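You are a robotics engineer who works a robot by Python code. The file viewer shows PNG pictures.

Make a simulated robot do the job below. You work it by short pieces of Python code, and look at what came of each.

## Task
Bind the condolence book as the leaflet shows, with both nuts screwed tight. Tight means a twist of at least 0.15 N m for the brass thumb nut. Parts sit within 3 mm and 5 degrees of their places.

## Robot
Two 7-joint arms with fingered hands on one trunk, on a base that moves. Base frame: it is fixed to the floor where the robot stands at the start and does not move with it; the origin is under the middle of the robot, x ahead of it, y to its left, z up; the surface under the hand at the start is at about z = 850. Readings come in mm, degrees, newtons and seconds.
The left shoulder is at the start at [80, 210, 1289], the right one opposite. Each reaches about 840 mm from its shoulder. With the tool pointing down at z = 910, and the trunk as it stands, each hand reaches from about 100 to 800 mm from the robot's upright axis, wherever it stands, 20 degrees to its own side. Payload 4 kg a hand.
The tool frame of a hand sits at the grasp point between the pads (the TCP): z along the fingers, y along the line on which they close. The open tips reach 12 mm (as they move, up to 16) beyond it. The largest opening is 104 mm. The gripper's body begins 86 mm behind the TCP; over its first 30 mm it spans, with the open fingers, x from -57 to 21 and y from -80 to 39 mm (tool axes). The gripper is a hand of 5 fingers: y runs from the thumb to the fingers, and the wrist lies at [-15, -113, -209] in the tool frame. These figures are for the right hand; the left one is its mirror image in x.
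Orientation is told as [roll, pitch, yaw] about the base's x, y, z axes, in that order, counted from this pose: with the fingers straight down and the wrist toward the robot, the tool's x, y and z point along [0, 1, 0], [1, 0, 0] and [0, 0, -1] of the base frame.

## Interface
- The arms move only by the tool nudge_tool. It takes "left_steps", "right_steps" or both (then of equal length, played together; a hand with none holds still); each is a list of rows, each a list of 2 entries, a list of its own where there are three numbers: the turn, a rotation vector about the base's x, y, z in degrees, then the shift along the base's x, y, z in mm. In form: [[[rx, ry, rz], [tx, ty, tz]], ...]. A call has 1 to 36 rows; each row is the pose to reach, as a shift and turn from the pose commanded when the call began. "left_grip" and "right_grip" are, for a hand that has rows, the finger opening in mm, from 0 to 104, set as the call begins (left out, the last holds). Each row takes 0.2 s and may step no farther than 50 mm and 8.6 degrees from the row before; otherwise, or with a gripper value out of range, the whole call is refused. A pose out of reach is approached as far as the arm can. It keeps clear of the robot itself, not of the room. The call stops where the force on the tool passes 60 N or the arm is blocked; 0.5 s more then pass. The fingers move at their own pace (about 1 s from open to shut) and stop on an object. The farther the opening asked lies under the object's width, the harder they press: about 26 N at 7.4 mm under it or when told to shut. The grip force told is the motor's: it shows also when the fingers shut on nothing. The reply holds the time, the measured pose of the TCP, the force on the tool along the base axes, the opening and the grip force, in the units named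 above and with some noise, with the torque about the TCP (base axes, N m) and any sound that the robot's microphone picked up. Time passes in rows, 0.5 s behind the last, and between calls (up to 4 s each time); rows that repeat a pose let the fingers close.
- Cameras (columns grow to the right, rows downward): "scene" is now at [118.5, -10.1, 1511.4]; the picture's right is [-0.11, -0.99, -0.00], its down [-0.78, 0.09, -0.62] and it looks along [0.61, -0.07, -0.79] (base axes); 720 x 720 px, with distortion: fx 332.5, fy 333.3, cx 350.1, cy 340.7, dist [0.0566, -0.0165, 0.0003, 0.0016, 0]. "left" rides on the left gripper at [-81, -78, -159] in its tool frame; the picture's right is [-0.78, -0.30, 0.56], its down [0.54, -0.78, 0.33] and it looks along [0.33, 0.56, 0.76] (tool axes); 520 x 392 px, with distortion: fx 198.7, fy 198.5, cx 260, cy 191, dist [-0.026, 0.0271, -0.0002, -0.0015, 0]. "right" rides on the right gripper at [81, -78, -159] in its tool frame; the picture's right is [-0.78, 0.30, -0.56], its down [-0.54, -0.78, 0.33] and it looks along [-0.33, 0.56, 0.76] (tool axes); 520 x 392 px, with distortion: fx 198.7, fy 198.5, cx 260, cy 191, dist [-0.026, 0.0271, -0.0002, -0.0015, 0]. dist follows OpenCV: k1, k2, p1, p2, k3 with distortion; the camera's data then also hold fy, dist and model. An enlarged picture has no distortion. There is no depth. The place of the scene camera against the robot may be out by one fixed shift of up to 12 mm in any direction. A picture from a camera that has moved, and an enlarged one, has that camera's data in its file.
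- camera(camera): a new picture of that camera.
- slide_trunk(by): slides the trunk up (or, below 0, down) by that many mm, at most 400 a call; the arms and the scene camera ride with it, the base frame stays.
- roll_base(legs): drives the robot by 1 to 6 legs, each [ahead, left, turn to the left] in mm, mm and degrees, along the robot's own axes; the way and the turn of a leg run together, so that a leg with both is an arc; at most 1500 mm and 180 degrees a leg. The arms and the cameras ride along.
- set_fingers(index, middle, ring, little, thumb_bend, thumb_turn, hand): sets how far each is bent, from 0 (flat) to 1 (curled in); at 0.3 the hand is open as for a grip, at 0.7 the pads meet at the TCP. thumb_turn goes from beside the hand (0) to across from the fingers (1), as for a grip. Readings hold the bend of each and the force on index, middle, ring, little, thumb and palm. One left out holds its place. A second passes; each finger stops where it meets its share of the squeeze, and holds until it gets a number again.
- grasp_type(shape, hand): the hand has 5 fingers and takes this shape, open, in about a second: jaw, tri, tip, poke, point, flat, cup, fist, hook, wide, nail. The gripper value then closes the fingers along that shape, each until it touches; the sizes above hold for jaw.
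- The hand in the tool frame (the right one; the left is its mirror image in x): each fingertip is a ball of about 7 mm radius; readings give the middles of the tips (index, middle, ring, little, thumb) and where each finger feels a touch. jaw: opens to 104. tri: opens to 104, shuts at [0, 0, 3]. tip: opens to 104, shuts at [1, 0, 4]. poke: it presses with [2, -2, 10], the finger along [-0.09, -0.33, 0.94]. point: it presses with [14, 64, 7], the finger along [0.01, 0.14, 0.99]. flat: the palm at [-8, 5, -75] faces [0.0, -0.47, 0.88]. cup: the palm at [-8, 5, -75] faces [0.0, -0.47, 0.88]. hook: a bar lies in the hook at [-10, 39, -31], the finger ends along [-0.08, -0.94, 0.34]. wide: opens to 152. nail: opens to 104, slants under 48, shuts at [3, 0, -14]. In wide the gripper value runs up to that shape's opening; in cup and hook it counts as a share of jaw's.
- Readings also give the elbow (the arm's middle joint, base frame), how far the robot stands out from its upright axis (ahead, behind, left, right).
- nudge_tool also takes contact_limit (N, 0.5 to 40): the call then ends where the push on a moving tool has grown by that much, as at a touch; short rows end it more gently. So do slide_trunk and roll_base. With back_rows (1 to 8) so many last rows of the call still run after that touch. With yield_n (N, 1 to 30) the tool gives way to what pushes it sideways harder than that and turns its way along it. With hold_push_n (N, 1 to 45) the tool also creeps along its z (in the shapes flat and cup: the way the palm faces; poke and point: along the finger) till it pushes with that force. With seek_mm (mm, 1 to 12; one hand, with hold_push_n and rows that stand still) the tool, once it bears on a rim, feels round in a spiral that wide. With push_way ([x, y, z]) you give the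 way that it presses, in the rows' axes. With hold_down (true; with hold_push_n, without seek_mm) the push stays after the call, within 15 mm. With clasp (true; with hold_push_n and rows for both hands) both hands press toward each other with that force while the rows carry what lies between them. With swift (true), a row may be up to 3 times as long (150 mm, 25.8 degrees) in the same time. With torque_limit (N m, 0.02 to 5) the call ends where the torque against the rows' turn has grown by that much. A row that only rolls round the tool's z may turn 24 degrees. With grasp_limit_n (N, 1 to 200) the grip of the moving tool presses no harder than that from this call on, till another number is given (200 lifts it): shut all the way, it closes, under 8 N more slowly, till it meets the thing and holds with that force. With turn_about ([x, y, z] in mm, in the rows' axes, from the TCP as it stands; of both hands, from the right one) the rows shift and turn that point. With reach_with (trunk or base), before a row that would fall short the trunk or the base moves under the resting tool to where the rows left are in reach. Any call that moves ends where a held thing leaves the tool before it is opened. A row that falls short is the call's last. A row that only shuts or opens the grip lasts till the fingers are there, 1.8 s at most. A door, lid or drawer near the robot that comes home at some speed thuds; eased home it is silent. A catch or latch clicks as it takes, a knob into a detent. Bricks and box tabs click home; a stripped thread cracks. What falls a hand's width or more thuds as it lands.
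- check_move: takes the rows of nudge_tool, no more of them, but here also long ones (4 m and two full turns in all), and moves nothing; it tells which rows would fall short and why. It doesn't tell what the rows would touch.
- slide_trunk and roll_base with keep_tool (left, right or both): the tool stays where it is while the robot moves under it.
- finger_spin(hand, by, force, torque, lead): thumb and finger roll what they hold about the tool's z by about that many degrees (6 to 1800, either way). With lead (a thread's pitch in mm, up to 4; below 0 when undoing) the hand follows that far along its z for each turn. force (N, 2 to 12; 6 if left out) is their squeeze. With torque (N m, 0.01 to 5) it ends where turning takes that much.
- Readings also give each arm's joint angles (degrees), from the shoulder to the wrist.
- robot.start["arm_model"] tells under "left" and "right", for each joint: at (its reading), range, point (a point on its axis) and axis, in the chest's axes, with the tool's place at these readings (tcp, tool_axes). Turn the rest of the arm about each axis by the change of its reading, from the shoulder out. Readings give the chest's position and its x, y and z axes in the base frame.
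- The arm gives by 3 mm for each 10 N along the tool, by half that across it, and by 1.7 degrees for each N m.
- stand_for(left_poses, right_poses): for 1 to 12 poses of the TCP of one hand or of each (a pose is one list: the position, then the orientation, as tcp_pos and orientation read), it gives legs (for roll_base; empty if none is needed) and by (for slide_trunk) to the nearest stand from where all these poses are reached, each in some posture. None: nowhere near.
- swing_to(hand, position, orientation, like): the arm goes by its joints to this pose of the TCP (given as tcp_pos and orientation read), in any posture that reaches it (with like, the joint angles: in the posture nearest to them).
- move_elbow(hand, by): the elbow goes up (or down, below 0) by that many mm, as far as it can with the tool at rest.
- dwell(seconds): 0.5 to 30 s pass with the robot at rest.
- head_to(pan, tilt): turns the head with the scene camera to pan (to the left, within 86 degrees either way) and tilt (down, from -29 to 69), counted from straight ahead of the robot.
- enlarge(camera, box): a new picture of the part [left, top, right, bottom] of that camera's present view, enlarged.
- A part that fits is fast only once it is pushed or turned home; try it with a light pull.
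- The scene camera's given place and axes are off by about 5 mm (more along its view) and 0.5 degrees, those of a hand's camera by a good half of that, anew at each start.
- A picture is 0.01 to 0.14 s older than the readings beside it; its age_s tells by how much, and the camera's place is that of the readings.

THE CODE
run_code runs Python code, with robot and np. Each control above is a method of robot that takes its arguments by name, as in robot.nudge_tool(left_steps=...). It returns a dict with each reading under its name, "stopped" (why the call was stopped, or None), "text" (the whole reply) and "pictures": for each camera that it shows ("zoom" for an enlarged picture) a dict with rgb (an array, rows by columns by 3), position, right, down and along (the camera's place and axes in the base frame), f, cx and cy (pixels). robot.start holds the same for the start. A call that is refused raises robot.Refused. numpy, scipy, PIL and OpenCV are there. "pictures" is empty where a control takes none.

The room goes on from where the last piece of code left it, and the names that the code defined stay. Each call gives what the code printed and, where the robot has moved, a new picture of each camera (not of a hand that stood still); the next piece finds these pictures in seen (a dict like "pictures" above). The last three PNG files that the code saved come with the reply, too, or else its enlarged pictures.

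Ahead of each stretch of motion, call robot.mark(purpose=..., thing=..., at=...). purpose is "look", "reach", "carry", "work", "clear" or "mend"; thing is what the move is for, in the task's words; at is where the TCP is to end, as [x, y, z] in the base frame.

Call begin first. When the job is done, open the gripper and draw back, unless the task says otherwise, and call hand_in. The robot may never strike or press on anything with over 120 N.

Request:
begin()

```text
The code runs in /workdir/runs/start0.
time: 0.0
left_tcp_pos: [484.1, 178.7, 1202.5]
left_orientation: [0.1, 0.1, 0.0]
left_contact_force: [-0.4, -0.3, 0.2]
left_torque: [-0.02, -0.03, -0.01]
left_width: 103.7
left_grip_force: 0.0
left_shape: jaw
left_bend: [0.3, 0.3, 0.3, 0.3, 0.3, 0.97]
left_finger forces: [0.0, 0.0, 0.1, 0.1, 0.1, 0.0]
left_fingertips: [[-5.7, 57.6, 3.5], [10.3, 59.4, 4.2], [28.6, 59.8, -0.5], [42.5, 57.2, -19.0], [-0.3, -58.9, 2.2]]
left_joint angles: [-38.9, 70.8, 41.0, 109.7, -48.8, -115.5, -36.3]
left_elbow: [285.9, 27.0, 1175.1]
right_tcp_pos: [499.1, -180.1, 1112.5]
right_orientation: [0.1, 0.1, 0.0]
right_contact_force: [0.8, 0.0, -1.2]
right_torque: [0.01, 0.0, 0.02]
right_width: 103.6
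right_grip_force: 0.1
right_shape: jaw
right_bend: [0.3, 0.3, 0.3, 0.3, 0.3, 0.97]
right_finger forces: [0.0, 0.0, 0.0, 0.1, 0.0, 0.0]
right_fingertips: [[5.5, 58.0, 3.0], [-11.3, 59.3, 4.6], [-28.4, 58.4, -0.3], [-42.9, 57.6, -18.7], [-0.4, -59.2, 1.9]]
right_joint angles: [1.6, 40.7, -5.5, 111.7, 1.4, -115.2, 4.9]
right_elbow: [260.3, -216.0, 1048.7]
trunk travel left (down, up): [-664.0, 176.0]
robot x, y, heading: [1.4, 1.0, 0.0]
stands out: [575.0, 270.0, 300.0, 277.0]
chest position: [4.6, 0.7, 1289.7]
chest axes: [[1.0, 0.0, -0.0027], [0.0, 1.0, 0.0004], [0.0027, -0.0004, 1.0]]
head pan, tilt: [-6.4, 51.7]
at 0 s; pictures: scene, right, left
```

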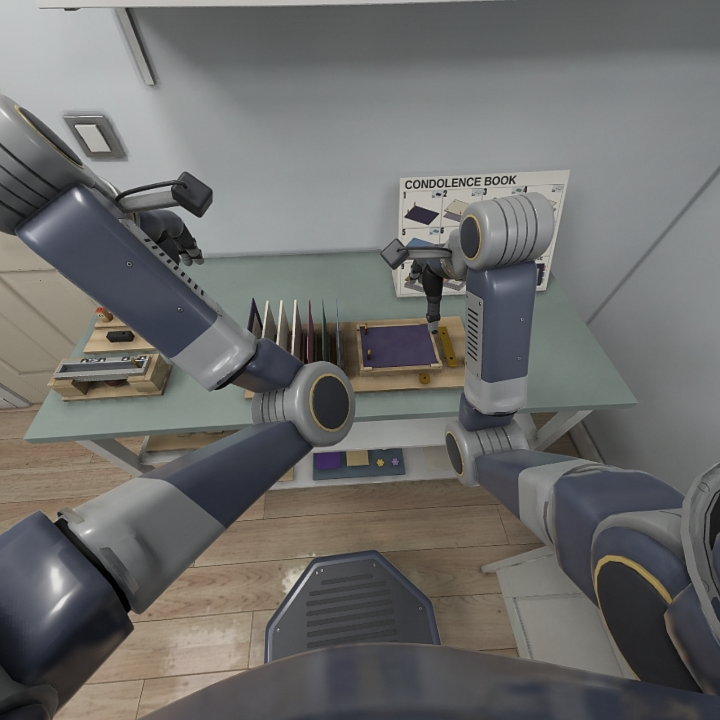

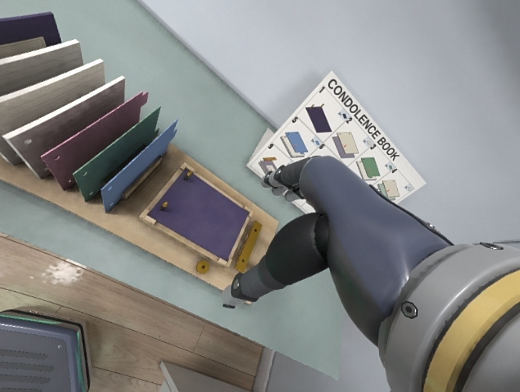

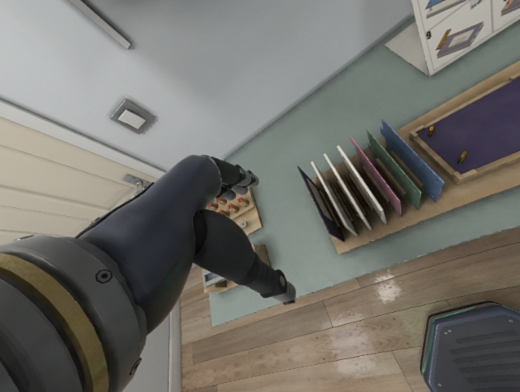

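```python
from PIL import Image
import json
print(robot.start.keys())
print({k:(v if k!='rgb' else v.shape) for k,v in robot.start['pictures']['scene'].items()})
def save(r,name,key='zoom'):
    Image.fromarray(r['pictures'][key]['rgb']).save(name)
r=robot.enlarge(camera='scene',box=[390,160,580,310]); save(r,'a.png'); print(r['text']); print(r['pictures']['zoom']['rgb'].shape)
r=robot.enlarge(camera='right',box=[240,60,430,230]); save(r,'b.png')
r=robot.enlarge(camera='scene',box=[340,290,480,410]); save(r,'c.png')
```

```text
dict_keys(['stopped', 'text', 'time', 'left_tcp_pos', 'left_orientation', 'left_contact_force', 'left_torque', 'left_width', 'left_grip_force', 'left_shape', 'left_bend', 'left_finger forces', 'left_fingertips', 'left_joint angles', 'left_elbow', 'right_tcp_pos', 'right_orientation', 'right_contact_force', 'right_torque', 'right_width', 'right_grip_force', 'right_shape', 'right_bend', 'right_finger forces', 'right_fingertips', 'right_joint angles', 'right_elbow', 'trunk travel left (down, up)', 'robot x, y, heading', 'stands out', 'chest position', 'chest axes', 'head pan, tilt', 'pictures', 'arm_model'])
{'position': array([ 118.5,  -10.1, 1511.4]), 'right': array([-1.121e-01, -9.937e-01, -1.000e-04]), 'down': array([-0.7819,  0.0883, -0.6171]), 'along': array([ 0.6132, -0.0691, -0.7869]), 'f': 332.5, 'cx': 350.1, 'cy': 340.7, 'fy': 333.3, 'dist': array([ 0.0566, -0.0165,  0.0003,  0.0016,  0.    ]), 'model': 'radial', 'age_s': 0.027, 'rgb': (720, 720, 3)}
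3.89 times; it has an f, cx and cy of its own
(720, 720, 3)
at 0 s; pictures: a.png, b.png, c.png
```

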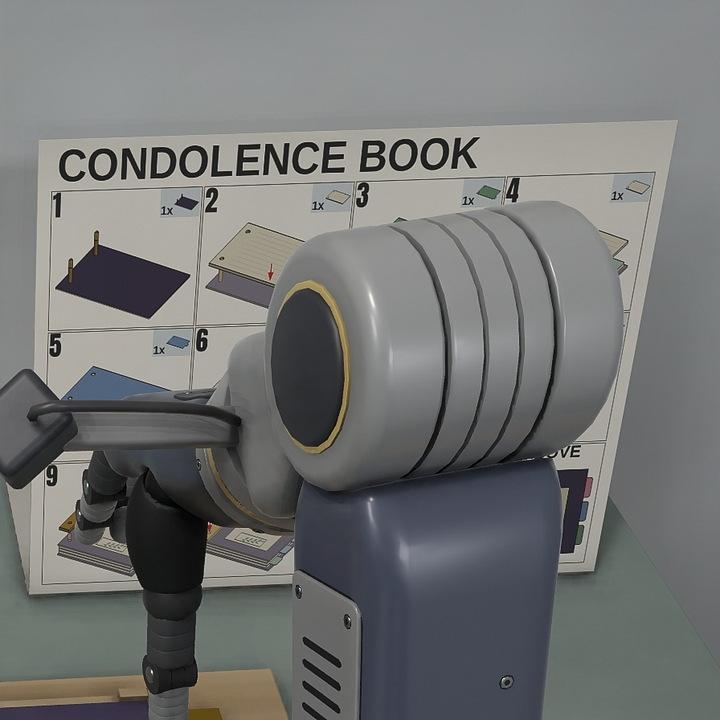

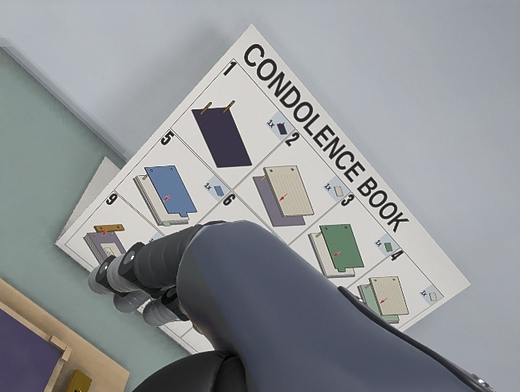

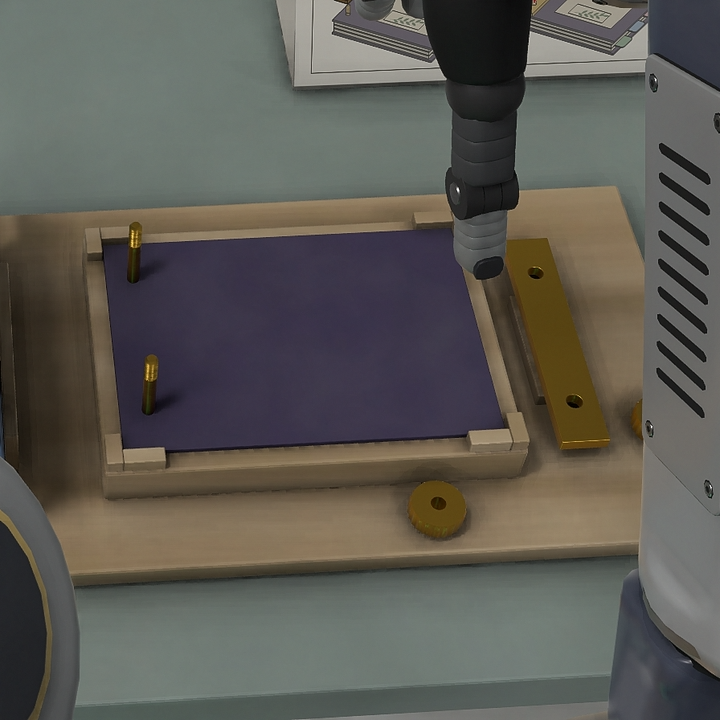

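```python
r=robot.enlarge(camera='scene',box=[230,280,360,410]); save(r,'a.png')
r=robot.enlarge(camera='right',box=[0,10,240,230]); save(r,'b.png')
r=robot.enlarge(camera='left',box=[280,110,480,270]); save(r,'c.png')
print(json.dumps(robot.start['arm_model'],default=lambda o:o.tolist()))
```

```text
{"left": {"at": [-38.89, 70.83, 41.02, 109.74, -48.76, -115.46, -36.31], "range": [[-107.0, 107.0], [-66.0, 124.0], [-147.0, 147.0], [2.0, 147.0], [-164.0, 164.0], [-115.0, 115.0], [-172.0, 172.0]], "point": [[76.3, 210.6, 70.2], [76.5, 210.5, 0.2], [142.7, 157.2, -29.1], [285.3, 25.5, -111.9], [298.0, 85.6, -35.5], [363.0, 194.7, 124.1], [405.4, 194.7, 68.4]], "axis": [[-0.0027, 0.0004, 1.0], [-0.6279, -0.7783, -0.0014], [-0.736, 0.5932, 0.3262], [-0.3076, -0.7223, 0.6194], [-0.3191, -0.535, -0.7823], [0.4713, -0.8057, 0.3588], [-0.6053, 0.0004, 0.796]], "slides": [false, false, false, false, false, false, false], "tcp": [477.4, 179.6, -84.6], "tool_axes": [[0.0, 1.0, -0.0005], [1.0, 0.0, 0.0043], [0.0043, -0.0005, -1.0]]}, "right": {"at": [1.59, 40.72, -5.51, 111.67, 1.44, -115.17, 4.95], "range": [[-107.0, 107.0], [-66.0, 124.0], [-147.0, 147.0], [2.0, 147.0], [-164.0, 164.0], [-115.0, 115.0], [-172.0, 172.0]], "point": [[76.3, -209.4, 70.4], [76.5, -209.5, 0.4], [135.4, -211.1, -67.7], [257.6, -216.5, -239.5], [284.1, -209.3, -145.3], [377.9, -193.6, 35.1], [420.3, -193.7, -20.6]], "axis": [[0.0027, -0.0004, -1.0], [-0.0277, -0.9996, 0.0003], [0.6541, -0.0184, -0.7562], [0.0451, -0.997, 0.0632], [0.4601, 0.0769, 0.8845], [0.0673, -0.9964, 0.0516], [0.6056, -0.0003, -0.7958]], "slides": [false, false, false, false, false, false, false], "tcp": [492.4, -178.7, -173.6], "tool_axes": [[0.0013, 1.0, 0.0007], [1.0, -0.0013, 0.0048], [0.0048, 0.0006, -1.0]]}}
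at 0 s; pictures: a.png, b.png, c.png
```

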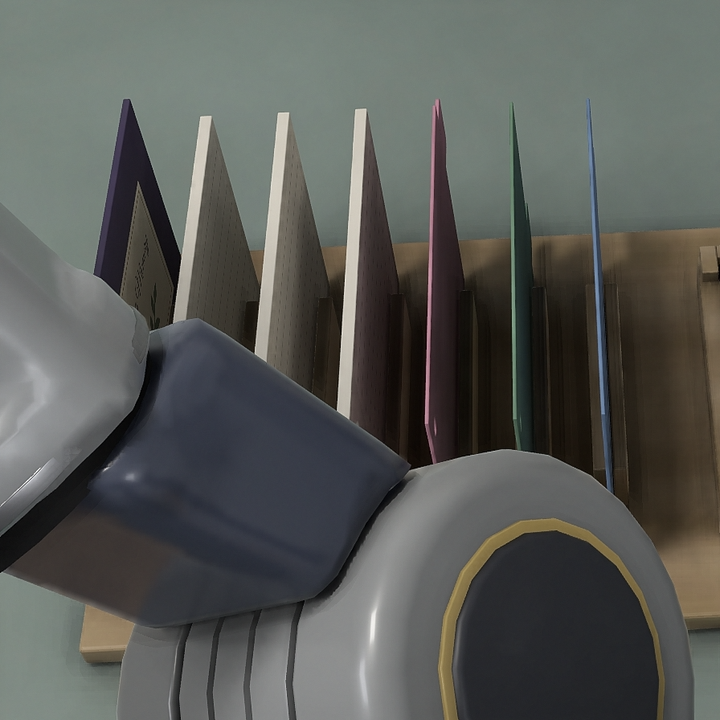

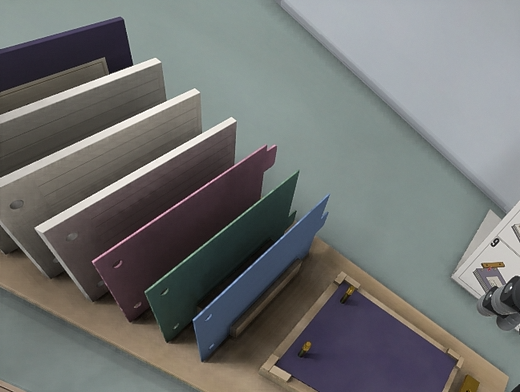

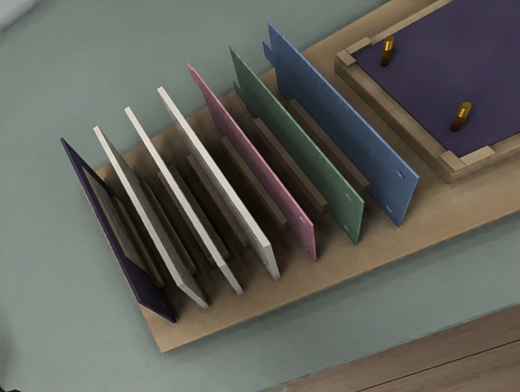

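```python
import cv2
from scipy.spatial.transform import Rotation as Rot
from PIL import ImageDraw
np.set_printoptions(precision=1,suppress=True,linewidth=160)
def ray(p,u,v):
    fy=p.get('fy',p['f'])
    if p.get('dist') is not None:
        K=np.array([[p['f'],0,p['cx']],[0,fy,p['cy']],[0,0,1.]])
        x,y=cv2.undistortPoints(np.array([[[u,v]]],float),K,np.array(p['dist'],float))[0,0]
    else:
        x,y=(u-p['cx'])/p['f'],(v-p['cy'])/fy
    d=x*np.array(p['right'])+y*np.array(p['down'])+np.array(p['along'])
    return np.array(p['position'],float),d/np.linalg.norm(d)
def proj(p,X):
    X=np.atleast_2d(np.array(X,float))-p['position']
    x=X@p['right']/(X@p['along']); y=X@p['down']/(X@p['along'])
    if p.get('dist') is not None:
        k1,k2,p1,p2,k3=p['dist']; r2=x*x+y*y; k=1+k1*r2+k2*r2**2+k3*r2**3
        x,y=x*k+2*p1*x*y+p2*(r2+2*x*x), y*k+p1*(r2+2*y*y)+2*p2*x*y
    return np.stack([p['f']*x+p['cx'],p.get('fy',p['f'])*y+p['cy']],1)
def onz(p,u,v,z):
    o,d=ray(p,u,v); return o+d*(z-o[2])/d[2]
def onplane(p,u,v,P0,n):
    o,d=ray(p,u,v); return o+d*np.dot(np.array(P0)-o,n)/np.dot(d,n)
def tri(obs):
    A=np.zeros((3,3));b=np.zeros(3);R=[]
    for p,u,v in obs:
        o,d=ray(p,u,v);M=np.eye(3)-np.outer(d,d);A+=M;b+=M@o;R.append((o,M))
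    X=np.linalg.solve(A,b)
    return X,[round(float(np.linalg.norm(M@(X-o))),1) for o,M in R]
def zoom(cam,box,name=None):
    r=robot.enlarge(camera=cam,box=[int(b) for b in box]); p=r['pictures']['zoom']
    if name: Image.fromarray(p['rgb']).save(name)
    return p
S0=robot.start['pictures']
zs=zoom('scene',[340,290,480,410]); zr=zoom('right',[0,10,240,230]); zl=zoom('left',[280,110,480,270]); zs2=zoom('scene',[230,280,360,410])
print({k:(v if k!='rgb' else v.shape) for k,v in zl.items()})
print('post far top',tri([(zs,136,224),(zr,353,287),(zl,389,39)]))
print('post near top',tri([(zs,151,357),(zr,308,343),(zl,466,104)]))
print('post far base',tri([(zs,133,280),(zr,344,301),(zl,385,63)]))
print('post near base',tri([(zs,149,411),(zr,301,356),(zl,455,128)]))
print('blue far top',tri([(zs2,589,100),(zr,329,194),(zl,269,23)]))
print('blue near top',tri([(zs2,604,413),(zr,194,322),(zl,418,177)]))
print('green far top',tri([(zs2,512,103),(zr,298,171),(zl,231,46)]))
print('green near top',tri([(zs2,515,418),(zr,146,291),(zl,363,203)]))
print('pink near top',tri([(zs2,428,424),(zr,94,261),(zl,313,226)]))
print('pink far top',tri([(zs2,437,103),(zr,268,146),(zl,191,68)]))
print('blk far top',tri([(zs2,362,109),(zr,233,119),(zl,160,89)]))
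print('blk2 far top',tri([(zs2,284,112),(zr,197,91),(zl,128,109)]))
print('blk3 far top',tri([(zs2,206,116),(zr,158,61),(zl,96,128)]))
print('cover far top',tri([(zs2,127,99),(zr,121,17),(zl,63,138)]))
print('blue near bottom',tri([(zr,202,361),(zl,400,226)]))
print('green near bottom',tri([(zr,167,342),(zl,358,244)]))
a=zoom('left',[400,0,520,90],'a.png')
a=zoom('right',[110,130,290,300],'b.png')
a=zoom('scene',[40,290,190,420],'c.png')
```

```text
{'position': array([ 405.9,   98.3, 1360.8]), 'right': array([-0.3, -0.8, -0.6]), 'down': array([-0.8,  0.5, -0.3]), 'along': array([ 0.6,  0.3, -0.8]), 'f': 482.0, 'cx': -30.3, 'cy': 198.1, 'age_s': 0.032, 'rgb': (392, 520, 3)}
post far top (array([ 622.2, -103.5,  920.9]), [2.5, 0.3, 2.8])
post near top (array([544.2, -98.3, 925.5]), [2.6, 0.9, 2.2])
post far base (array([ 622.9, -104.4,  881.3]), [1.4, 0.2, 1.6])
post near base (array([543.8, -99.3, 885.4]), [2.9, 1.9, 2.4])
blue far top (array([665.2, -37.8, 971.5]), [2.6, 1.6, 2.3])
blue near top (array([501.4, -29.1, 975.5]), [3.3, 1.7, 2.8])
green far top (array([665.2,  -6. , 973.4]), [2.8, 1.3, 2.0])
green near top (array([503.3,   3.3, 976.2]), [3.7, 0.6, 3.1])
pink near top (array([504.5,  34.5, 976.6]), [4.0, 1.0, 3.3])
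pink far top (array([671.4,  26. , 970.3]), [4.1, 1.4, 3.0])
blk far top (array([668. ,  56.4, 975. ]), [4.2, 1.9, 3.0])
blk2 far top (array([668.7,  87.6, 976.3]), [3.9, 1.8, 3.1])
blk3 far top (array([670.5, 119.5, 976.1]), [4.4, 1.7, 3.3])
cover far top (array([675.3, 149.1, 985.8]), [4.4, 2.4, 3.1])
blue near bottom (array([501.7, -29.4, 859.8]), [0.2, 0.2])
green near bottom (array([503. ,   2.5, 861.4]), [0.1, 0.1])
at 0 s; pictures: a.png, b.png, c.png
```

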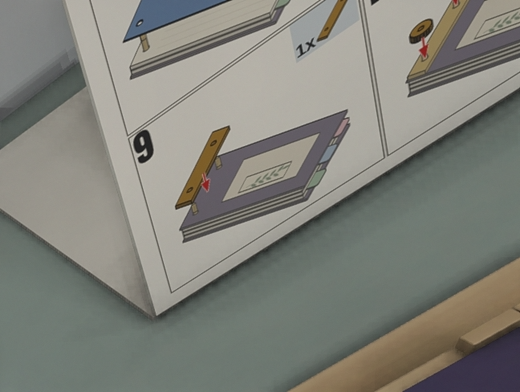

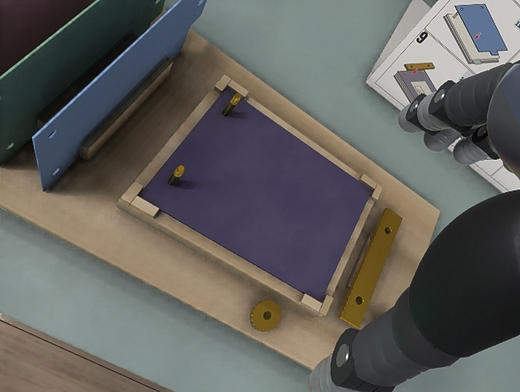

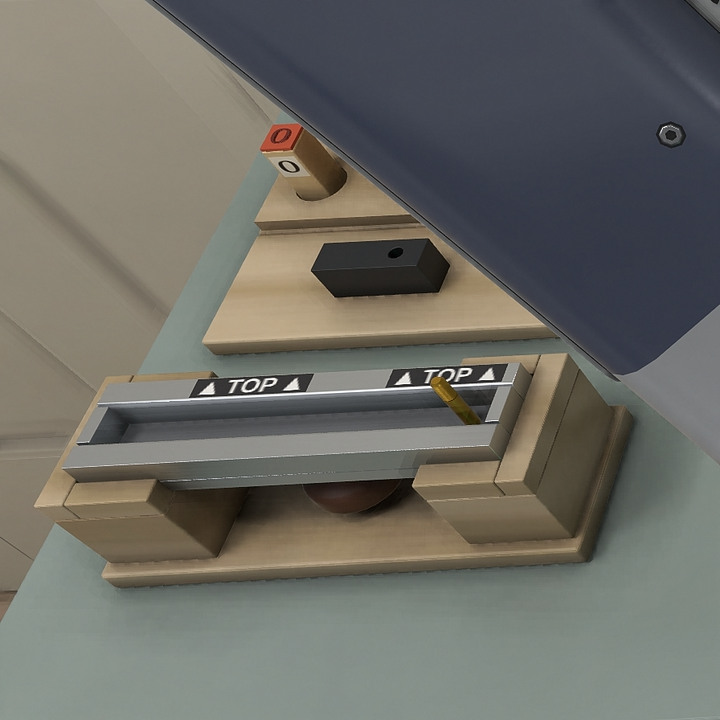

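```python
s=S0['scene']
for nm,(u,v) in dict(frontL=(25,439),frontR=(637,402),farL=(215,256),far2=(385,250),leafL=(397,297),leafR=(546,291)).items():
    print(nm,onz(s,u,v,850))
print('leaf TL',tri([(s,400.5,178),(S0['right'],332,71)]))
print('leaf TR',tri([(s,570,170),(S0['right'],426,183)]))
print('leaf BL',tri([(s,397,297),(S0['right'],247,165),(S0['left'],429,75)]))
print('base front',onz(s,340,552,250),onz(s,340,552,150),onz(s,340,552,350))
print('shelf front',[onz(s,360,485,z) for z in (150,200,250,300,350)])
a=zoom('right',[290,95,410,205],'a.png')
a=zoom('right',[0,40,130,180],'b.png')
a=zoom('scene',[395,180,515,300],'c.png')
```

```text
frontL [460.  604.9 850. ]
frontR [ 399.7 -659.8  850. ]
farL [1013.8  313.1  850. ]
far2 [ 986.4 -220.   850. ]
leafL [ 773.8 -216.5  850. ]
leafR [ 747.9 -632.5  850. ]
leaf TL (array([ 882.3, -216.1, 1126.9]), [2.0, 2.0])
leaf TR (array([ 868.8, -615.3, 1122.6]), [1.0, 1.0])
leaf BL (array([ 785.1, -220.7,  839.1]), [0.7, 1.5, 0.9])
base front [259.2   7.1 250. ] [270.4   8.5 150. ] [248.1   5.8 350. ]
shelf front [array([474.5, -88.1, 150. ]), array([461.4, -85.3, 200. ]), array([448.3, -82.4, 250. ]), array([435.2, -79.5, 300. ]), array([422.2, -76.7, 350. ])]
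at 0 s; pictures: a.png, b.png, c.png
```

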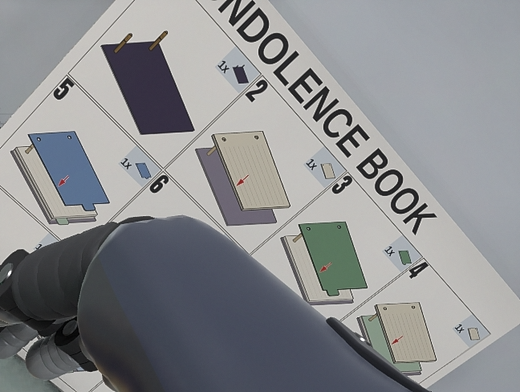

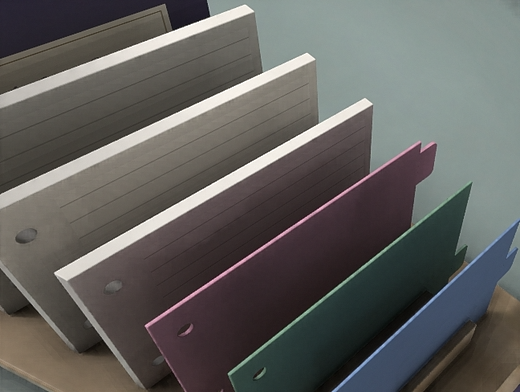

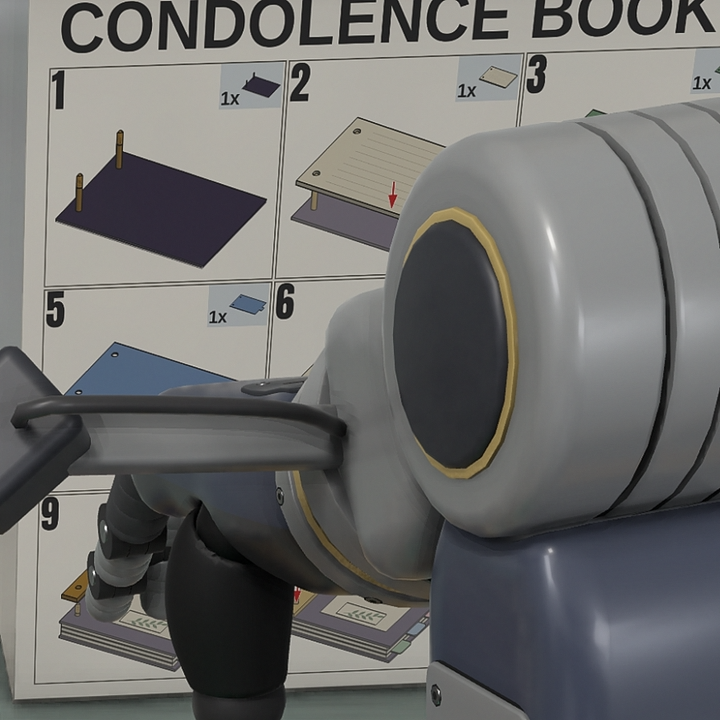

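```python
from scipy.optimize import least_squares
AM=robot.start['arm_model']
R0=np.array([[0,1,0],[1,0,0],[0,0,-1.]]).T
def ori2R(o): return Rot.from_euler('xyz',o,degrees=True).as_matrix()@R0
def R2ori(R): return Rot.from_matrix(R@R0.T).as_euler('xyz',degrees=True)
def rod(a,t):
    K=np.array([[0,-a[2],a[1]],[a[2],0,-a[0]],[-a[1],a[0],0]]); return np.eye(3)+np.sin(t)*K+(1-np.cos(t))*K@K
MM={h:dict(at=np.array(AM[h]['at']),P=np.array(AM[h]['point']),A=np.array([np.array(a)/np.linalg.norm(a) for a in AM[h]['axis']]),tcp=np.array(AM[h]['tcp']),R=np.array(AM[h]['tool_axes']).T,rng=np.array(AM[h]['range'])) for h in AM}
def fk(h,q):
    m=MM[h]; R=np.eye(3); t=np.zeros(3); pts=[]; axs=[]
    for i in range(7):
        pts.append(R@m['P'][i]+t); axs.append(R@m['A'][i])
        Ri=rod(m['A'][i],np.radians(q[i]-m['at'][i])); t=t+R@(m['P'][i]-Ri@m['P'][i]); R=R@Ri
    return R@m['tcp']+t,R@m['R'],np.array(pts),np.array(axs)
def chestT(st):
    x,y,hd,dz=st; return np.array([x+4.6,y+0.7,1289.7+dz]),rod([0,0,1],np.radians(hd))
def ik(h,p,R,q0,st=(0,0,0,0),marg=3,it=60,center=0.0):
    c,C=chestT(st); p=C.T@(np.array(p)-c); R=C.T@R; q=np.array(q0,float); lo,hi=MM[h]['rng'][:,0]+marg,MM[h]['rng'][:,1]-marg
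    for k in range(it):
        t,Rt,P,A=fk(h,q); e=np.r_[(p-t)/300,Rot.from_matrix(R@Rt.T).as_rotvec()]
        if np.linalg.norm(e)<1e-3 and (center==0 or k>it-5): break
        J=np.vstack([np.cross(A,t-P).T/300,A.T]); w=np.ones(7)
        for _ in range(3):
            Jw=J*w; Ji=Jw.T@np.linalg.inv(Jw@Jw.T+1e-3*np.eye(6)); dq=Ji@e
            if center and k<it-8:
                u=(q-(lo+hi)/2)/((hi-lo)/2); dq+=(np.eye(7)-Ji@Jw)@(-center*u**5)*w
            dq=np.degrees(dq); bad=((q<=lo+1e-6)&(dq<0))|((q>=hi-1e-6)&(dq>0))
            if not bad.any(): break
            w[bad]=0
        dq*=min(1,20/max(1e-9,np.abs(dq).max())); q=np.clip(q+dq,lo,hi)
    t,Rt,P,A=fk(h,q)
    return q,np.linalg.norm(p-t),np.degrees(np.linalg.norm(Rot.from_matrix(R@Rt.T).as_rotvec())),P@C.T+c
def iks(h,p,R,st=(0,0,0,0),n=10):
    rg=np.random.default_rng(0); out=[]
    for k in range(n):
        q0=rg.uniform(MM[h]['rng'][:,0],MM[h]['rng'][:,1])*0.7
        q,ep,er,P=ik(h,p,R,q0,st,center=0.3)
        if ep<1.5 and er<0.6 and not any(np.abs(q-o[0]).max()<25 for o in out): out.append((q,P))
    return out
def RT(y,z):
    y=np.array(y,float);z=np.array(z,float);z/=np.linalg.norm(z);y-=z*(y@z);y/=np.linalg.norm(y);return np.stack([np.cross(y,z),y,z],1)
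for h in MM:
    t,R,P,A=fk(h,MM[h]['at']); print(h,(P-t)@R); 
    print(fk(h,np.zeros(7))[2])
for al in (0,20,35):
    a=np.radians(al)
    Rp=RT([0,1,0],[np.sin(a),0,-np.cos(a)]); Rq=RT([0,0,-1],[-np.cos(a),-np.sin(a),0])
    for st in [(140,0,0,-50),(140,-100,-30,-50),(140,-150,-45,-100)]:
        print('alpha',al,st)
        for nm,p,R in (('pick',[585,60,962],Rp),('place',[625,-165,930],Rq)):
            for q,P in iks('left',p,R,st,6): print('   ',nm,q,'elbow',P[3])
```

```text
left [[  30.9 -400.4 -156.5]
 [  30.9 -400.5  -86.5]
 [ -22.4 -334.5  -56.9]
 [-154.1 -192.2   26.6]
 [ -94.  -179.2  -49.8]
 [  15.  -113.5 -209.2]
 [  15.   -71.3 -153.3]]
[[  76.3  210.6   70.2]
 [  76.5  210.5    0.2]
 [  76.8  210.5  -89.7]
 [  57.4  210.5 -299.8]
 [  77.6  210.4 -395.8]
 [  78.3  210.4 -599.7]
 [  78.5  210.4 -669.7]]
right [[ -31.1 -414.9 -246. ]
 [ -31.2 -415.  -176. ]
 [ -32.8 -356.4 -107.6]
 [ -38.2 -235.1   64.8]
 [ -30.9 -208.1  -29.3]
 [ -14.9 -113.5 -209.3]
 [ -15.   -71.3 -153.4]]
[[  76.3 -209.4   70.4]
 [  76.5 -209.5    0.4]
 [  76.7 -209.5  -89.7]
 [  57.3 -209.6 -299.6]
 [  77.5 -209.6 -395.7]
 [  78.1 -209.7 -599.6]
 [  78.3 -209.8 -669.6]]
alpha 0 (140, 0, 0, -50)
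    pick [-76.3  82.3  94.8  77.4  59.3  84.  -87.7] elbow [ 272.4  -82.5 1201.5]
    pick [ -76.3   74.    84.5   77.4 -110.2  -91.5   88.8] elbow [ 270.4  -73.1 1155.5]
alpha 0 (140, -100, -30, -50)
    pick [ -52.4   68.3   93.9  116.7 -100.   -75.8   58.3] elbow [ 333.6 -234.8 1130.7]
    pick [ -50.5   81.4  101.5  116.7   70.5   63.1 -118.2] elbow [ 345.8 -251.7 1199.4]
alpha 0 (140, -150, -45, -100)
    pick [-19.4  72.7  87.1 128.8 -95.3 -69.9  28.5] elbow [ 453.3 -321.4 1100.3]
    pick [ -18.4   95.    97.8  128.8   70.9   48.1 -146. ] elbow [ 463.5 -330.3 1219.7]
    place [  11.8   89.2  127.2   53.8 -126.1 -112.   -13.6] elbow [ 590.2 -232.  1198.7]
alpha 20 (140, 0, 0, -50)
    pick [-90.   65.8  84.1  90.6  75.9  79.9 -79.8] elbow [ 201.4  -61.5 1115. ]
    pick [  91.9  -56.7 -106.1   90.6  -94.8  -89.    98.7] elbow [ 210.8  -36.9 1070.6]
    pick [-88.6  58.4  76.   90.6 -96.5 -87.2  98.9] elbow [ 208.3  -42.3 1078.9]
alpha 20 (140, -100, -30, -50)
    pick [ 104.   -27.9  -89.5  128.5  110.3   98.1 -101.3] elbow [258.9 -84.9 974.8]
    pick [-49.  108.  127.4 128.4  46.8  16.1 -83.5] elbow [ 354.2 -234.5 1344.6]
    pick [ -62.6   84.1  112.4  128.4   82.4   41.4 -107.9] elbow [ 284.  -253.3 1217. ]
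    place [  -1.    79.7  125.    39.3   80.4  112.  -166.5] elbow [ 562.5 -122.5 1198.3]
    place [  37.2   66.3  -86.3   39.3  114.2 -106.9   54.4] elbow [ 586.    98.5 1118.6]
    place [  -1.1   79.7  125.    39.3  -99.6 -112.    13.5] elbow [ 562.4 -122.6 1198.3]
alpha 20 (140, -150, -45, -100)
    pick [ -31.2   47.8   91.4  142.3  114.7   80.2 -142.4] elbow [ 381.4 -275.9  989.3]
    pick [-29.1  70.3  98.2 142.3 -69.9 -59.2  28.5] elbow [ 406.4 -332.8 1092.4]
    place [  73.5   79.5 -106.3   62.6  -49.4  103.  -126.5] elbow [ 598.7  103.5 1140.8]
    place [  74.5   75.1  -99.2   62.6  124.  -106.6   56.3] elbow [ 591.   105.8 1116.1]
    place [  15.5   89.8  124.9   62.6 -114.8 -112.    -7.6] elbow [ 600.5 -216.7 1201.2]
alpha 35 (140, 0, 0, -50)
    pick [-91.3  36.2  59.3  96.4  99.1  95.  -67.1] elbow [200.7  42.4 992. ]
    pick [-88.6  33.8  54.5  96.4 -78.2 -97.8 113.5] elbow [209.5  53.6 984.1]
    pick [-96.5  84.4 109.5  96.4  46.8  48.5 -52.6] elbow [ 168.3  -83.9 1217.2]
alpha 35 (140, -100, -30, -50)
    pick [ 48.3 -17.  -46.8 132.8 118.9  97.7 -74.4] elbow [216.6  26.5 956.8]
    pick [  35.1  109.3 -144.   132.8 -113.6   87.4   51.4] elbow [ 591.6   81.1 1354.8]
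    pick [-55.5 102.1 136.7 132.7 -26.9   1.   12.6] elbow [ 325.1 -245.5 1317.6]
    pick [-56.1 101.6 136.2 132.7  19.4   1.  -33.4] elbow [ 322.1 -246.3 1314.8]
    place [  49.9   67.1  -94.9   53.9  -56.6   93.2 -114. ] elbow [ 570.1  157.8 1125.2]
    place [ 49.9  61.6 -84.   53.9 112.7 -98.1  68.6] elbow [ 556.9  152.7 1095.5]
    place [  -4.1   80.3  121.3   53.9  -88.  -110.6   14.3] elbow [ 553.1 -136.1 1200.4]
alpha 35 (140, -150, -45, -100)
    place [ -94.6  -61.7   97.7   71.2  110.3 -108.6   72.2] elbow [ 535.3  130.5 1045.3]
    place [  84.3   77.8 -104.8   71.2  -48.6   94.8 -116.2] elbow [ 563.3  146.7 1131.5]
    place [  85.6   71.1  -95.6   71.3  122.4 -100.2   67.9] elbow [ 551.   145.4 1094.4]
    place [  17.2   90.4  123.7   71.3 -106.7 -111.3   -4.2] elbow [ 605.  -209.3 1204.1]
at 0 s; pictures: none, as the robot has not moved
```

```python
for h in MM:
    t,R,P,A=fk(h,np.zeros(7)); print(h,np.round(A,2).tolist(),t,np.round(R,2).tolist())
Z0={h:fk(h,np.zeros(7)) for h in MM}
PH=np.radians(np.arange(-180,180,6.))
def aik(h,p,R,st=(0,0,0,0)):
    # all postures by swivel; returns q (n,7), elbow (n,3), wrist
    c,C=chestT(st); p=C.T@(np.array(p,float)-c); R=C.T@R
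    t0,Rz,P,A=Z0[h]; S=P[1]; W0=P[5]; E0=P[3]
    Rt=R@Rz.T; W=p+Rt@(W0-t0); d=np.linalg.norm(W-S)
    q4s=np.arange(2,147.1,0.5)
    if h not in aik.c:
        Ws=np.array([E0+rod(A[3],np.radians(a))@(W0-E0) for a in q4s]); aik.c[h]=(Ws,np.linalg.norm(Ws-S,axis=1))
    Ws,ds=aik.c[h]; k0=int(np.argmax(ds))
    if d>ds[k0] or d<ds[-1]: return np.zeros((0,7)),np.zeros((0,3)),C@W+c
    q4=np.interp(-d,-ds[k0:],q4s[k0:]); R4=rod(A[3],np.radians(q4)); w=E0+R4@(W0-E0)-S
    n=(W-S)/d; w/=np.linalg.norm(w); ax=np.cross(w,n); Rr=rod(ax/np.linalg.norm(ax),np.arccos(np.clip(w@n,-1,1)))
    Rs=Rot.from_rotvec(PH[:,None]*n)*Rot.from_matrix(Rr)
    Rw=(Rs*Rot.from_matrix(R4)).inv()*Rot.from_matrix(Rt)
    sg=np.array([A[0][2],A[1][1],A[2][2],1,A[4][2],A[5][1],A[6][2]]).round()
    import warnings
    with warnings.catch_warnings():
        warnings.simplefilter('ignore'); es=Rs.as_euler('ZYZ',degrees=True); ew=Rw.as_euler('ZYZ',degrees=True)
    wrap=lambda a:(a+180)%360-180
    fl=lambda e:np.stack([wrap(e[:,0]+180),-e[:,1],wrap(e[:,2]+180)],1)
    El=Rs.apply(E0-S)+S; Q=[]
    for a in (es,fl(es)):
        for b in (ew,fl(ew)): Q.append(np.c_[a,np.full(len(PH),q4),b]*sg)
    Q=np.vstack(Q); El=np.tile(El,(4,1)); ok=((Q>=MM[h]['rng'][:,0])&(Q<=MM[h]['rng'][:,1])).all(1)
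    return Q[ok],El[ok]@C.T+c,C@W+c
aik.c={}
def margin(h,Q): return np.minimum(Q-MM[h]['rng'][:,0],MM[h]['rng'][:,1]-Q).min(-1)
def show(h,p,R,st=(0,0,0,0),step=3):
    Q,E,W=aik(h,p,R,st); print(h,np.array(p),'ori',R2ori(R),'wrist',W)
    for q,e in list(zip(Q,E))[::step]: print('     ',q.round(0),'elb',e.round(0),'m',round(margin(h,q)))
Q,E,W=aik('right',[499,-180,1090],ori2R([0,0,0])); print([fk('right',q)[0] for q in Q[:3]])
for be in (0,30):
    b=np.radians(be); show('right',[570,-240,935],RT([0,0,-1],[np.sin(b),np.cos(b),0]),step=5)
show('left',[585,60,962],RT([0,-1,0],[0,0,-1]),step=5)
r=robot.check_move(right_steps=[[[0,0,60],[50,-50,-50]]]); print(r.keys()); print(r['text'])
```

```text
left [[-0.0, 0.0, 1.0], [-0.0, -1.0, 0.0], [-0.0, 0.0, 1.0], [-0.0, -1.0, 0.0], [-0.0, 0.0, 1.0], [-0.0, -1.0, 0.0], [-0.0, 0.0, 1.0]] [  43.6  195.3 -835.2] [[-0.0, 0.8, -0.6], [1.0, -0.0, -0.0], [-0.0, -0.6, -0.8]]
right [[0.0, -0.0, -1.0], [0.0, -1.0, 0.0], [0.0, -0.0, -1.0], [0.0, -1.0, 0.0], [0.0, -0.0, -1.0], [0.0, -1.0, 0.0], [0.0, -0.0, -1.0]] [  43.4 -194.8 -835.1] [[-0.0, 0.8, -0.6], [1.0, 0.0, -0.0], [-0.0, -0.6, -0.8]]
[array([ 494.5, -181. , -198.3]), array([ 494.5, -181.1, -198.4]), array([ 494.5, -181.1, -198.5])]
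code6:38: UserWarning: Gimbal lock detected. Setting third angle to zero since it is not possible to uniquely determine all angles.
  b=np.radians(be); show('right',[570,-240,935],RT([0,0,-1],[np.sin(b),np.cos(b),0]),step=5)
right [ 570 -240  935] ori [90. 90.  0.] wrist [ 555.1 -449.3 1048.5]
      [  37.   70. -118.   20.  160.  -85.   58.] elb [ 299. -393. 1196.] m 4
      [ 38.  65. -89.  20. 130. -88.  62.] elb [ 283. -391. 1163.] m 18
      [ 36.  60. -58.  20. 100. -93.  64.] elb [ 276. -373. 1131.] m 18
      [ 32.  56. -26.  20.  71. -98.  64.] elb [ 281. -343. 1109.] m 17
      [  26.   55.    7.   20.   41. -102.   61.] elb [ 295. -309. 1104.] m 13
      [  20.   57.   39.   20.   10. -104.   56.] elb [ 316. -280. 1116.] m 11
      [  16.   62.   71.   20.  -21. -104.   51.] elb [ 337. -265. 1143.] m 11
      [  16.   67.  100.   20.  -51. -101.   47.] elb [ 353. -267. 1176.] m 14
      [ 18.  72. 129.  20. -81. -96.  45.] elb [ 360. -285. 1208.] m 18
      [  34.   73. -141.   20.    4.   85. -126.] elb [ 316. -382. 1218.] m 6
      [  37.   69. -112.   20.  -26.   86. -121.] elb [ 295. -394. 1190.] m 18
      [  38.   64.  -83.   20.  -56.   89. -117.] elb [ 281. -389. 1156.] m 18
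      [  36.   59.  -52.   20.  -85.   94. -116.] elb [ 276. -368. 1126.] m 18
      [  31.   56.  -20.   20. -115.   99. -116.] elb [ 283. -336. 1107.] m 16
      [  24.   56.   13.   20. -145.  103. -120.] elb [ 299. -303. 1105.] m 12
      [  16.   63.   77.   20.  153.  104. -130.] elb [ 341. -264. 1149.] m 11
      [  16.   68.  106.   20.  123.  100. -134.] elb [ 355. -269. 1183.] m 15
      [  19.   73.  135.   20.   93.   95. -135.] elb [ 360. -290. 1213.] m 12
code6:38: UserWarning: Gimbal lock detected. Setting third angle to zero since it is not possible to uniquely determine all angles.
  b=np.radians(be); show('right',[570,-240,935],RT([0,0,-1],[np.sin(b),np.cos(b),0]),step=5)
right [ 570 -240  935] ori [120.  90.   0.] wrist [ 452.5 -413.8 1048.5]
      [  49.   86. -147.   64. -154.  -42.   52.] elb [ 272. -441. 1288.] m 0
      [  64.   67. -109.   64.  139.  -46.   87.] elb [ 186. -467. 1177.] m 25
      [ 66.  51. -85.  64. 106. -59.  98.] elb [ 157. -429. 1100.] m 41
      [ 58.  36. -53.  64.  80. -75.  99.] elb [ 157. -359. 1041.] m 40
      [ 32.  28.  -5.  64.  56. -89.  93.] elb [ 187. -277. 1017.] m 26
      [   3.   34.   45.   64.   29. -100.   82.] elb [ 238. -204. 1034.] m 15
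      [  -8.   48.   79.   64.    0. -104.   66.] elb [ 297. -159. 1086.] m 11
      [  -7.   64.  105.   64.  -29. -100.   51.] elb [ 348. -156. 1162.] m 15
      [  0.  78. 128.  64. -55. -89.  39.] elb [ 377. -194. 1239.] m 19
      [  49.   86. -147.   64.   26.   42. -128.] elb [ 272. -441. 1288.] m 0
      [  60.   75. -123.   64.  -17.   41. -105.] elb [ 215. -470. 1224.] m 24
      [  66.   60. -100.   64.  -55.   50.  -87.] elb [ 171. -456. 1145.] m 41
      [ 65.  45. -73.  64. -84.  65. -81.] elb [ 153. -404. 1073.] m 42
      [  50.   32.  -36.   64. -109.   81.  -82.] elb [ 165. -327. 1027.] m 34
      [  19.   29.   17.   64. -135.   94.  -91.] elb [ 205. -245. 1019.] m 21
      [  -3.   39.   61.   64. -162.  102. -104.] elb [ 261. -182. 1051.] m 2
      [  -5.   70.  114.   64.  140.   96. -135.] elb [ 363. -166. 1193.] m 19
      [   4.   83.  137.   64.  115.   84. -144.] elb [ 381. -219. 1266.] m 10
left [585  60 962] ori [  0.   0. -90.] wrist [ 600.   173.5 1171.2]
      [ -19.   96.  142.   47.  -97.  -73. -118.] elb [ 358.  104. 1335.] m 5
      [ -26.   86.  114.   47.  -70.  -85. -117.] elb [ 342.   63. 1279.] m 30
      [ -29.   75.   87.   47.  -42.  -95. -110.] elb [ 326.   56. 1209.] m 20
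      [ -25.   63.   58.   47.  -13. -100. -100.] elb [ 313.   86. 1145.] m 15
      [ -14.   55.   25.   47.   17. -100.  -88.] elb [ 308.  145. 1104.] m 15
      [  0.  54. -11.  47.  45. -94. -78.] elb [ 312.  216. 1097.] m 21
      [ 13.  59. -46.  47.  73. -83. -72.] elb [ 323.  281. 1126.] m 32
      [ 19.  70. -76.  47. 100. -72. -71.] elb [ 339.  322. 1182.] m 43
      [  20.   82. -103.   47.  130.  -61.  -76.] elb [ 355.  328. 1252.] m 34
      [-19.  96. 142.  47.  83.  73.  62.] elb [ 358.  104. 1335.] m 5
      [-26.  86. 114.  47. 110.  85.  63.] elb [ 342.   63. 1279.] m 30
      [-29.  75.  87.  47. 138.  95.  70.] elb [ 326.   56. 1209.] m 20
      [ -14.   55.   25.   47. -163.  100.   92.] elb [ 308.  145. 1104.] m 1
      [   0.   54.  -11.   47. -135.   94.  102.] elb [ 312.  216. 1097.] m 21
      [  13.   59.  -46.   47. -107.   83.  108.] elb [ 323.  281. 1126.] m 32
      [ 19.  70. -76.  47. -80.  72. 109.] elb [ 339.  322. 1182.] m 43
      [  20.   82. -103.   47.  -50.   61.  104.] elb [ 355.  328. 1252.] m 42
      [  14.   93. -131.   47.  -16.   55.   92.] elb [ 368.  298. 1316.] m 16
dict_keys(['stopped', 'text', 'every row is in reach', 'right fingertips at the last pose, as now bent (base frame)', 'pictures'])
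every row is in reach
right fingertips at the last pose, as now bent (base frame): [[571.0, -176.0, 1060.0], [586.0, -184.0, 1059.0], [601.0, -192.0, 1063.0], [613.0, -201.0, 1082.0], [518.0, -280.0, 1061.0]]
at 0 s; pictures: scene
```

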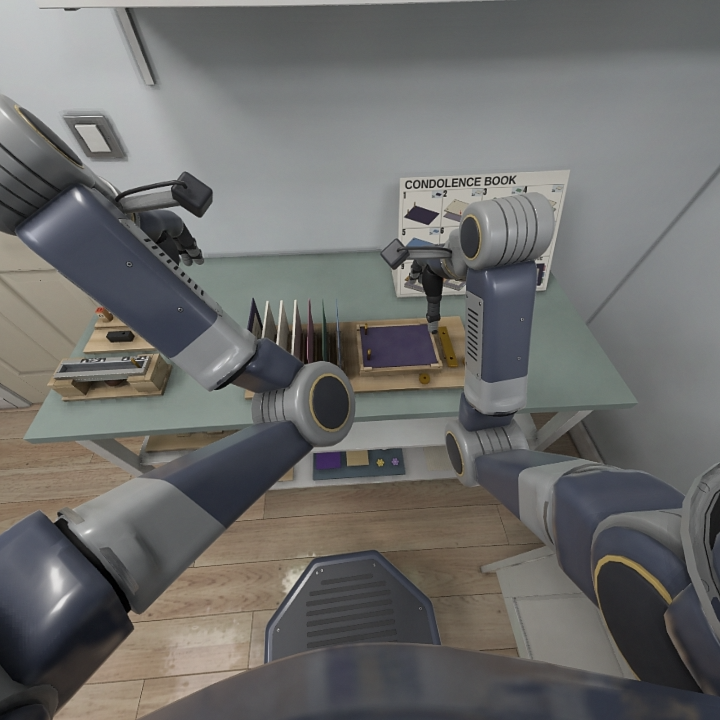

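```python
import warnings,time; warnings.simplefilter('ignore')
Frack=np.array([[1,0,0],[0,0,1],[0,-1,0.]]).T
Fbook=np.array([[0,-1,0],[1,0,0],[0,0,1.]]).T
def gL(al,sg,u=70,v=102):
    a=np.radians(al); return np.array([u-82.5,v-57.5,0]),RT([0,0,sg],[np.sin(a),-np.cos(a),0])
def gR(be,u=140,v=50):
    b=np.radians(be); return np.array([u-82.5,v-57.5,0]),RT([0,0,-1],[-np.cos(b),np.sin(b),0])
def post(h,c,F,g,st,m=12):
    Q,E,W=aik(h,c+F@g[0],F@g[1],st)
    if len(Q)==0: return Q,W
    ok=(margin(h,Q)>m)&((E[:,1]-st[1]>150) if h=='left' else (E[:,1]-st[1]<-230))&(E[:,2]<1260+st[3])&(E[:,2]>980)&(Q[:,1]>0)
    return Q[ok],W
def Fh(psi,phi,gam):
    return rod([0,0,1],np.radians(-psi))@Frack@rod([1,0,0],np.radians(-phi))@rod([0,0,1],np.radians(gam))
print(Fh(90,90,0).round(2))
res=[]; t0=time.time(); rg=np.random.default_rng(1); st=(60,0,0,0)
Wt=np.array([1.5,1.5,1.2,1.5,1,1,0.8])
for sg,al in [(1,0),(1,20),(1,40),(-1,20),(-1,40),(-1,60)]:
    g=gL(al,sg,u=70 if al<30 else 25)
    Qp=[post('left',np.array([585,y,z]),Frack,g,st)[0] for y,z in ((60,918),(-33,1040),(150,1040))]
    print(sg,al,[len(q) for q in Qp])
    if min(len(q) for q in Qp)==0: continue
    for be in (0,30):
        g2=gR(be,v=50 if be==0 else 25); Qq=post('right',np.array([580,-170,935]),Fbook,g2,st)[0]
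        best=[]
        for k in range(1500):
            psi,phi,gam=rg.uniform(20,120),rg.uniform(-10,100),rg.uniform(-40,40)
            c=np.array([rg.uniform(380,620),rg.uniform(-170,50),rg.uniform(1040,1200)]); F=Fh(psi,phi,gam)
            Ql,Wl=post('left',c,F,g,st)
            if len(Ql)==0 or Wl[2]<1060: continue
            Qr,Wr=post('right',c,F,g2,st)
            if len(Qr)==0 or Wr[2]<960: continue
            dl=np.linalg.norm((Ql[:,None]-Qp[0][None])*Wt,axis=2).min(); dr=np.linalg.norm((Qr[:,None]-Qq[None])*Wt,axis=2).min()
            best.append((np.hypot(dl,dr),dl,dr,psi,phi,gam,*c,margin('left',Ql).max(),margin('right',Qr).max()))
        best.sort(); print('  be',be,len(best)); 
        for b in best[:3]: print('      ',np.round(b))
print(time.time()-t0)
```

```text
[[ 0.  1. -0.]
 [-1.  0. -0.]
 [ 0.  0.  1.]]
1 0 [32, 22, 14]
  be 0 167
       [  74.   54.   49.   23.   52.   -7.  412.  -44. 1058.   40.   22.]
       [  76.   57.   50.   37.   39.  -10.  420.  -56. 1070.   28.   28.]
       [  77.   56.   53.   36.   50.   -5.  386. -116. 1064.   39.   24.]
  be 30 189
       [  78.   56.   54.   34.   41.  -12.  401.  -68. 1131.   31.   28.]
       [  79.   57.   55.   55.   40.   24.  430.  -39. 1072.   35.   39.]
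       [  80.   49.   63.   51.   34.   11.  387.  -87. 1055.   43.   22.]
1 20 [35, 28, 22]
  be 0 310
       [  74.   54.   51.   35.   46.    2.  408. -153. 1048.   57.   19.]
       [  77.   56.   53.   27.   51.   -3.  437. -127. 1094.   57.   13.]
       [  78.   57.   53.   36.   35.   -0.  450.  -11. 1075.   47.   29.]
  be 30 267
       [  83.   65.   51.   47.   52.   10.  410.  -96. 1066.   49.   31.]
       [  83.   61.   56.   24.   44.  -16.  400.  -62. 1149.   50.   36.]
       [  83.   63.   55.   28.   40.  -18.  396.  -41. 1124.   47.   30.]
1 40 [35, 23, 28]
  be 0 407
       [  76.   53.   54.   27.   39.   -3.  421. -108. 1104.   25.   16.]
       [  79.   59.   52.   40.   44.    3.  452. -161. 1042.   49.   17.]
       [  80.   37.   71.   25.   29.   13.  431. -148. 1061.   21.   13.]
  be 30 338
       [  87.   52.   69.   24.   58.   -4.  390. -143. 1127.   25.   24.]
       [  89.   68.   57.   36.   43.  -11.  397.  -98. 1096.   36.   26.]
       [  90.   68.   59.   29.   47.   -4.  408.  -77. 1132.   25.   32.]
-1 20 [0, 0, 0]
-1 40 [0, 0, 0]
-1 60 [8, 0, 6]
12.186365365982056
at 0 s; pictures: none, as the robot has not moved
```

```python
st=(0,0,0,-70)
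g=gL(0,1,u=75); g2=gR(0,u=138,v=62)
Qp=[post('left',np.array([585,y,z]),Frack,g,st)[0] for y,z in ((60,918),(-33,1040),(150,1040),(-33,918))]
print([ (len(q),margin('left',q).max().round()) for q in Qp])
Fpl=Fbook@rod([0,1,0],np.radians(-8))
print(Fpl.round(2))
Qq=post('right',np.array([580,-170,925]),Fpl,g2,st)[0]; print(len(Qq),margin('right',Qq).max())
best=[]
for psi in (30,40,50,60):
  for phi in (30,40,50):
    for cx in (400,440,480):
      for cy in (-30,-80,-130):
        for cz in (1050,1090):
            c=np.array([cx,cy,cz]);F=Fh(psi,phi,0)
            Ql,Wl=post('left',c,F,g,st,m=20); Qr,Wr=post('right',c,F,g2,st,m=20)
            if len(Ql)==0 or len(Qr)==0: continue
            dl=np.linalg.norm((Ql[:,None]-Qp[0][None])*Wt,axis=2).min(); dr=np.linalg.norm((Qr[:,None]-Qq[None])*Wt,axis=2).min()
            best.append((np.hypot(dl,dr),dl,dr,psi,phi,*c,margin('left',Ql).max(),margin('right',Qr).max(),len(Ql),len(Qr),*Wl,*Wr))
best.sort()
for b in best[:25]: print(np.round(b).astype(int))
pa=zoom('right',[150,150,215,220],'a.png'); pb=zoom('right',[0,90,90,160],'b.png'); pc=zoom('scene',[345,305,465,395],'c.png')
print(pa['f'],pb['f'],pc['f'])
```

```text
[(28, np.float64(43.0)), (16, np.float64(28.0)), (8, np.float64(21.0)), (30, np.float64(45.0))]
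[[ 0.   1.   0. ]
 [-1.   0.   0.1]
 [ 0.1  0.   1. ]]
30 36.09228174512485
[  73   46   56   40   40  400  -80 1050   27   23    7    5  566  107 1171  543 -322 1115]
[  73   46   57   40   30  440  -80 1050   21   21    2    1  590   88 1213  576 -329 1098]
[  74   47   57   40   40  400  -80 1090   25   24    5    6  566  107 1211  543 -322 1155]
[  74   41   62   40   30  400  -80 1050   28   24    8    3  550   88 1213  536 -329 1098]
[  75   54   51   40   50  400  -80 1050   24   25    6    5  578  120 1126  551 -312 1130]
[  75   49   57   40   40  400  -30 1050   23   28    3   11  566  157 1171  543 -272 1115]
[  75   54   53   40   50  400  -80 1090   24   22    4    3  578  120 1166  551 -312 1170]
[  75   52   55   30   40  400  -30 1050   36   21   12    1  532  183 1171  582 -243 1115]
[  76   57   50   30   50  400  -30 1050   33   21   11    1  540  198 1126  589 -232 1130]
[  76   53   55   30   40  400  -30 1090   34   20   11    1  532  183 1211  582 -243 1155]
[  76   43   62   40   30  400  -80 1090   25   23    6    3  550   88 1253  536 -329 1138]
[  76   50   57   40   40  400  -30 1090   22   29    2   10  566  157 1211  543 -272 1155]
[  77   44   63   40   30  400  -30 1050   25   29    5    8  550  138 1213  536 -279 1098]
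[  78   49   60   30   30  400  -30 1050   37   21   13    1  519  161 1213  578 -252 1098]
[  78   46   63   40   30  400  -30 1090   22   28    1   10  550  138 1253  536 -279 1138]
1105.7 1099.2 2010.8
at 0 s; pictures: a.png, b.png, c.png
```

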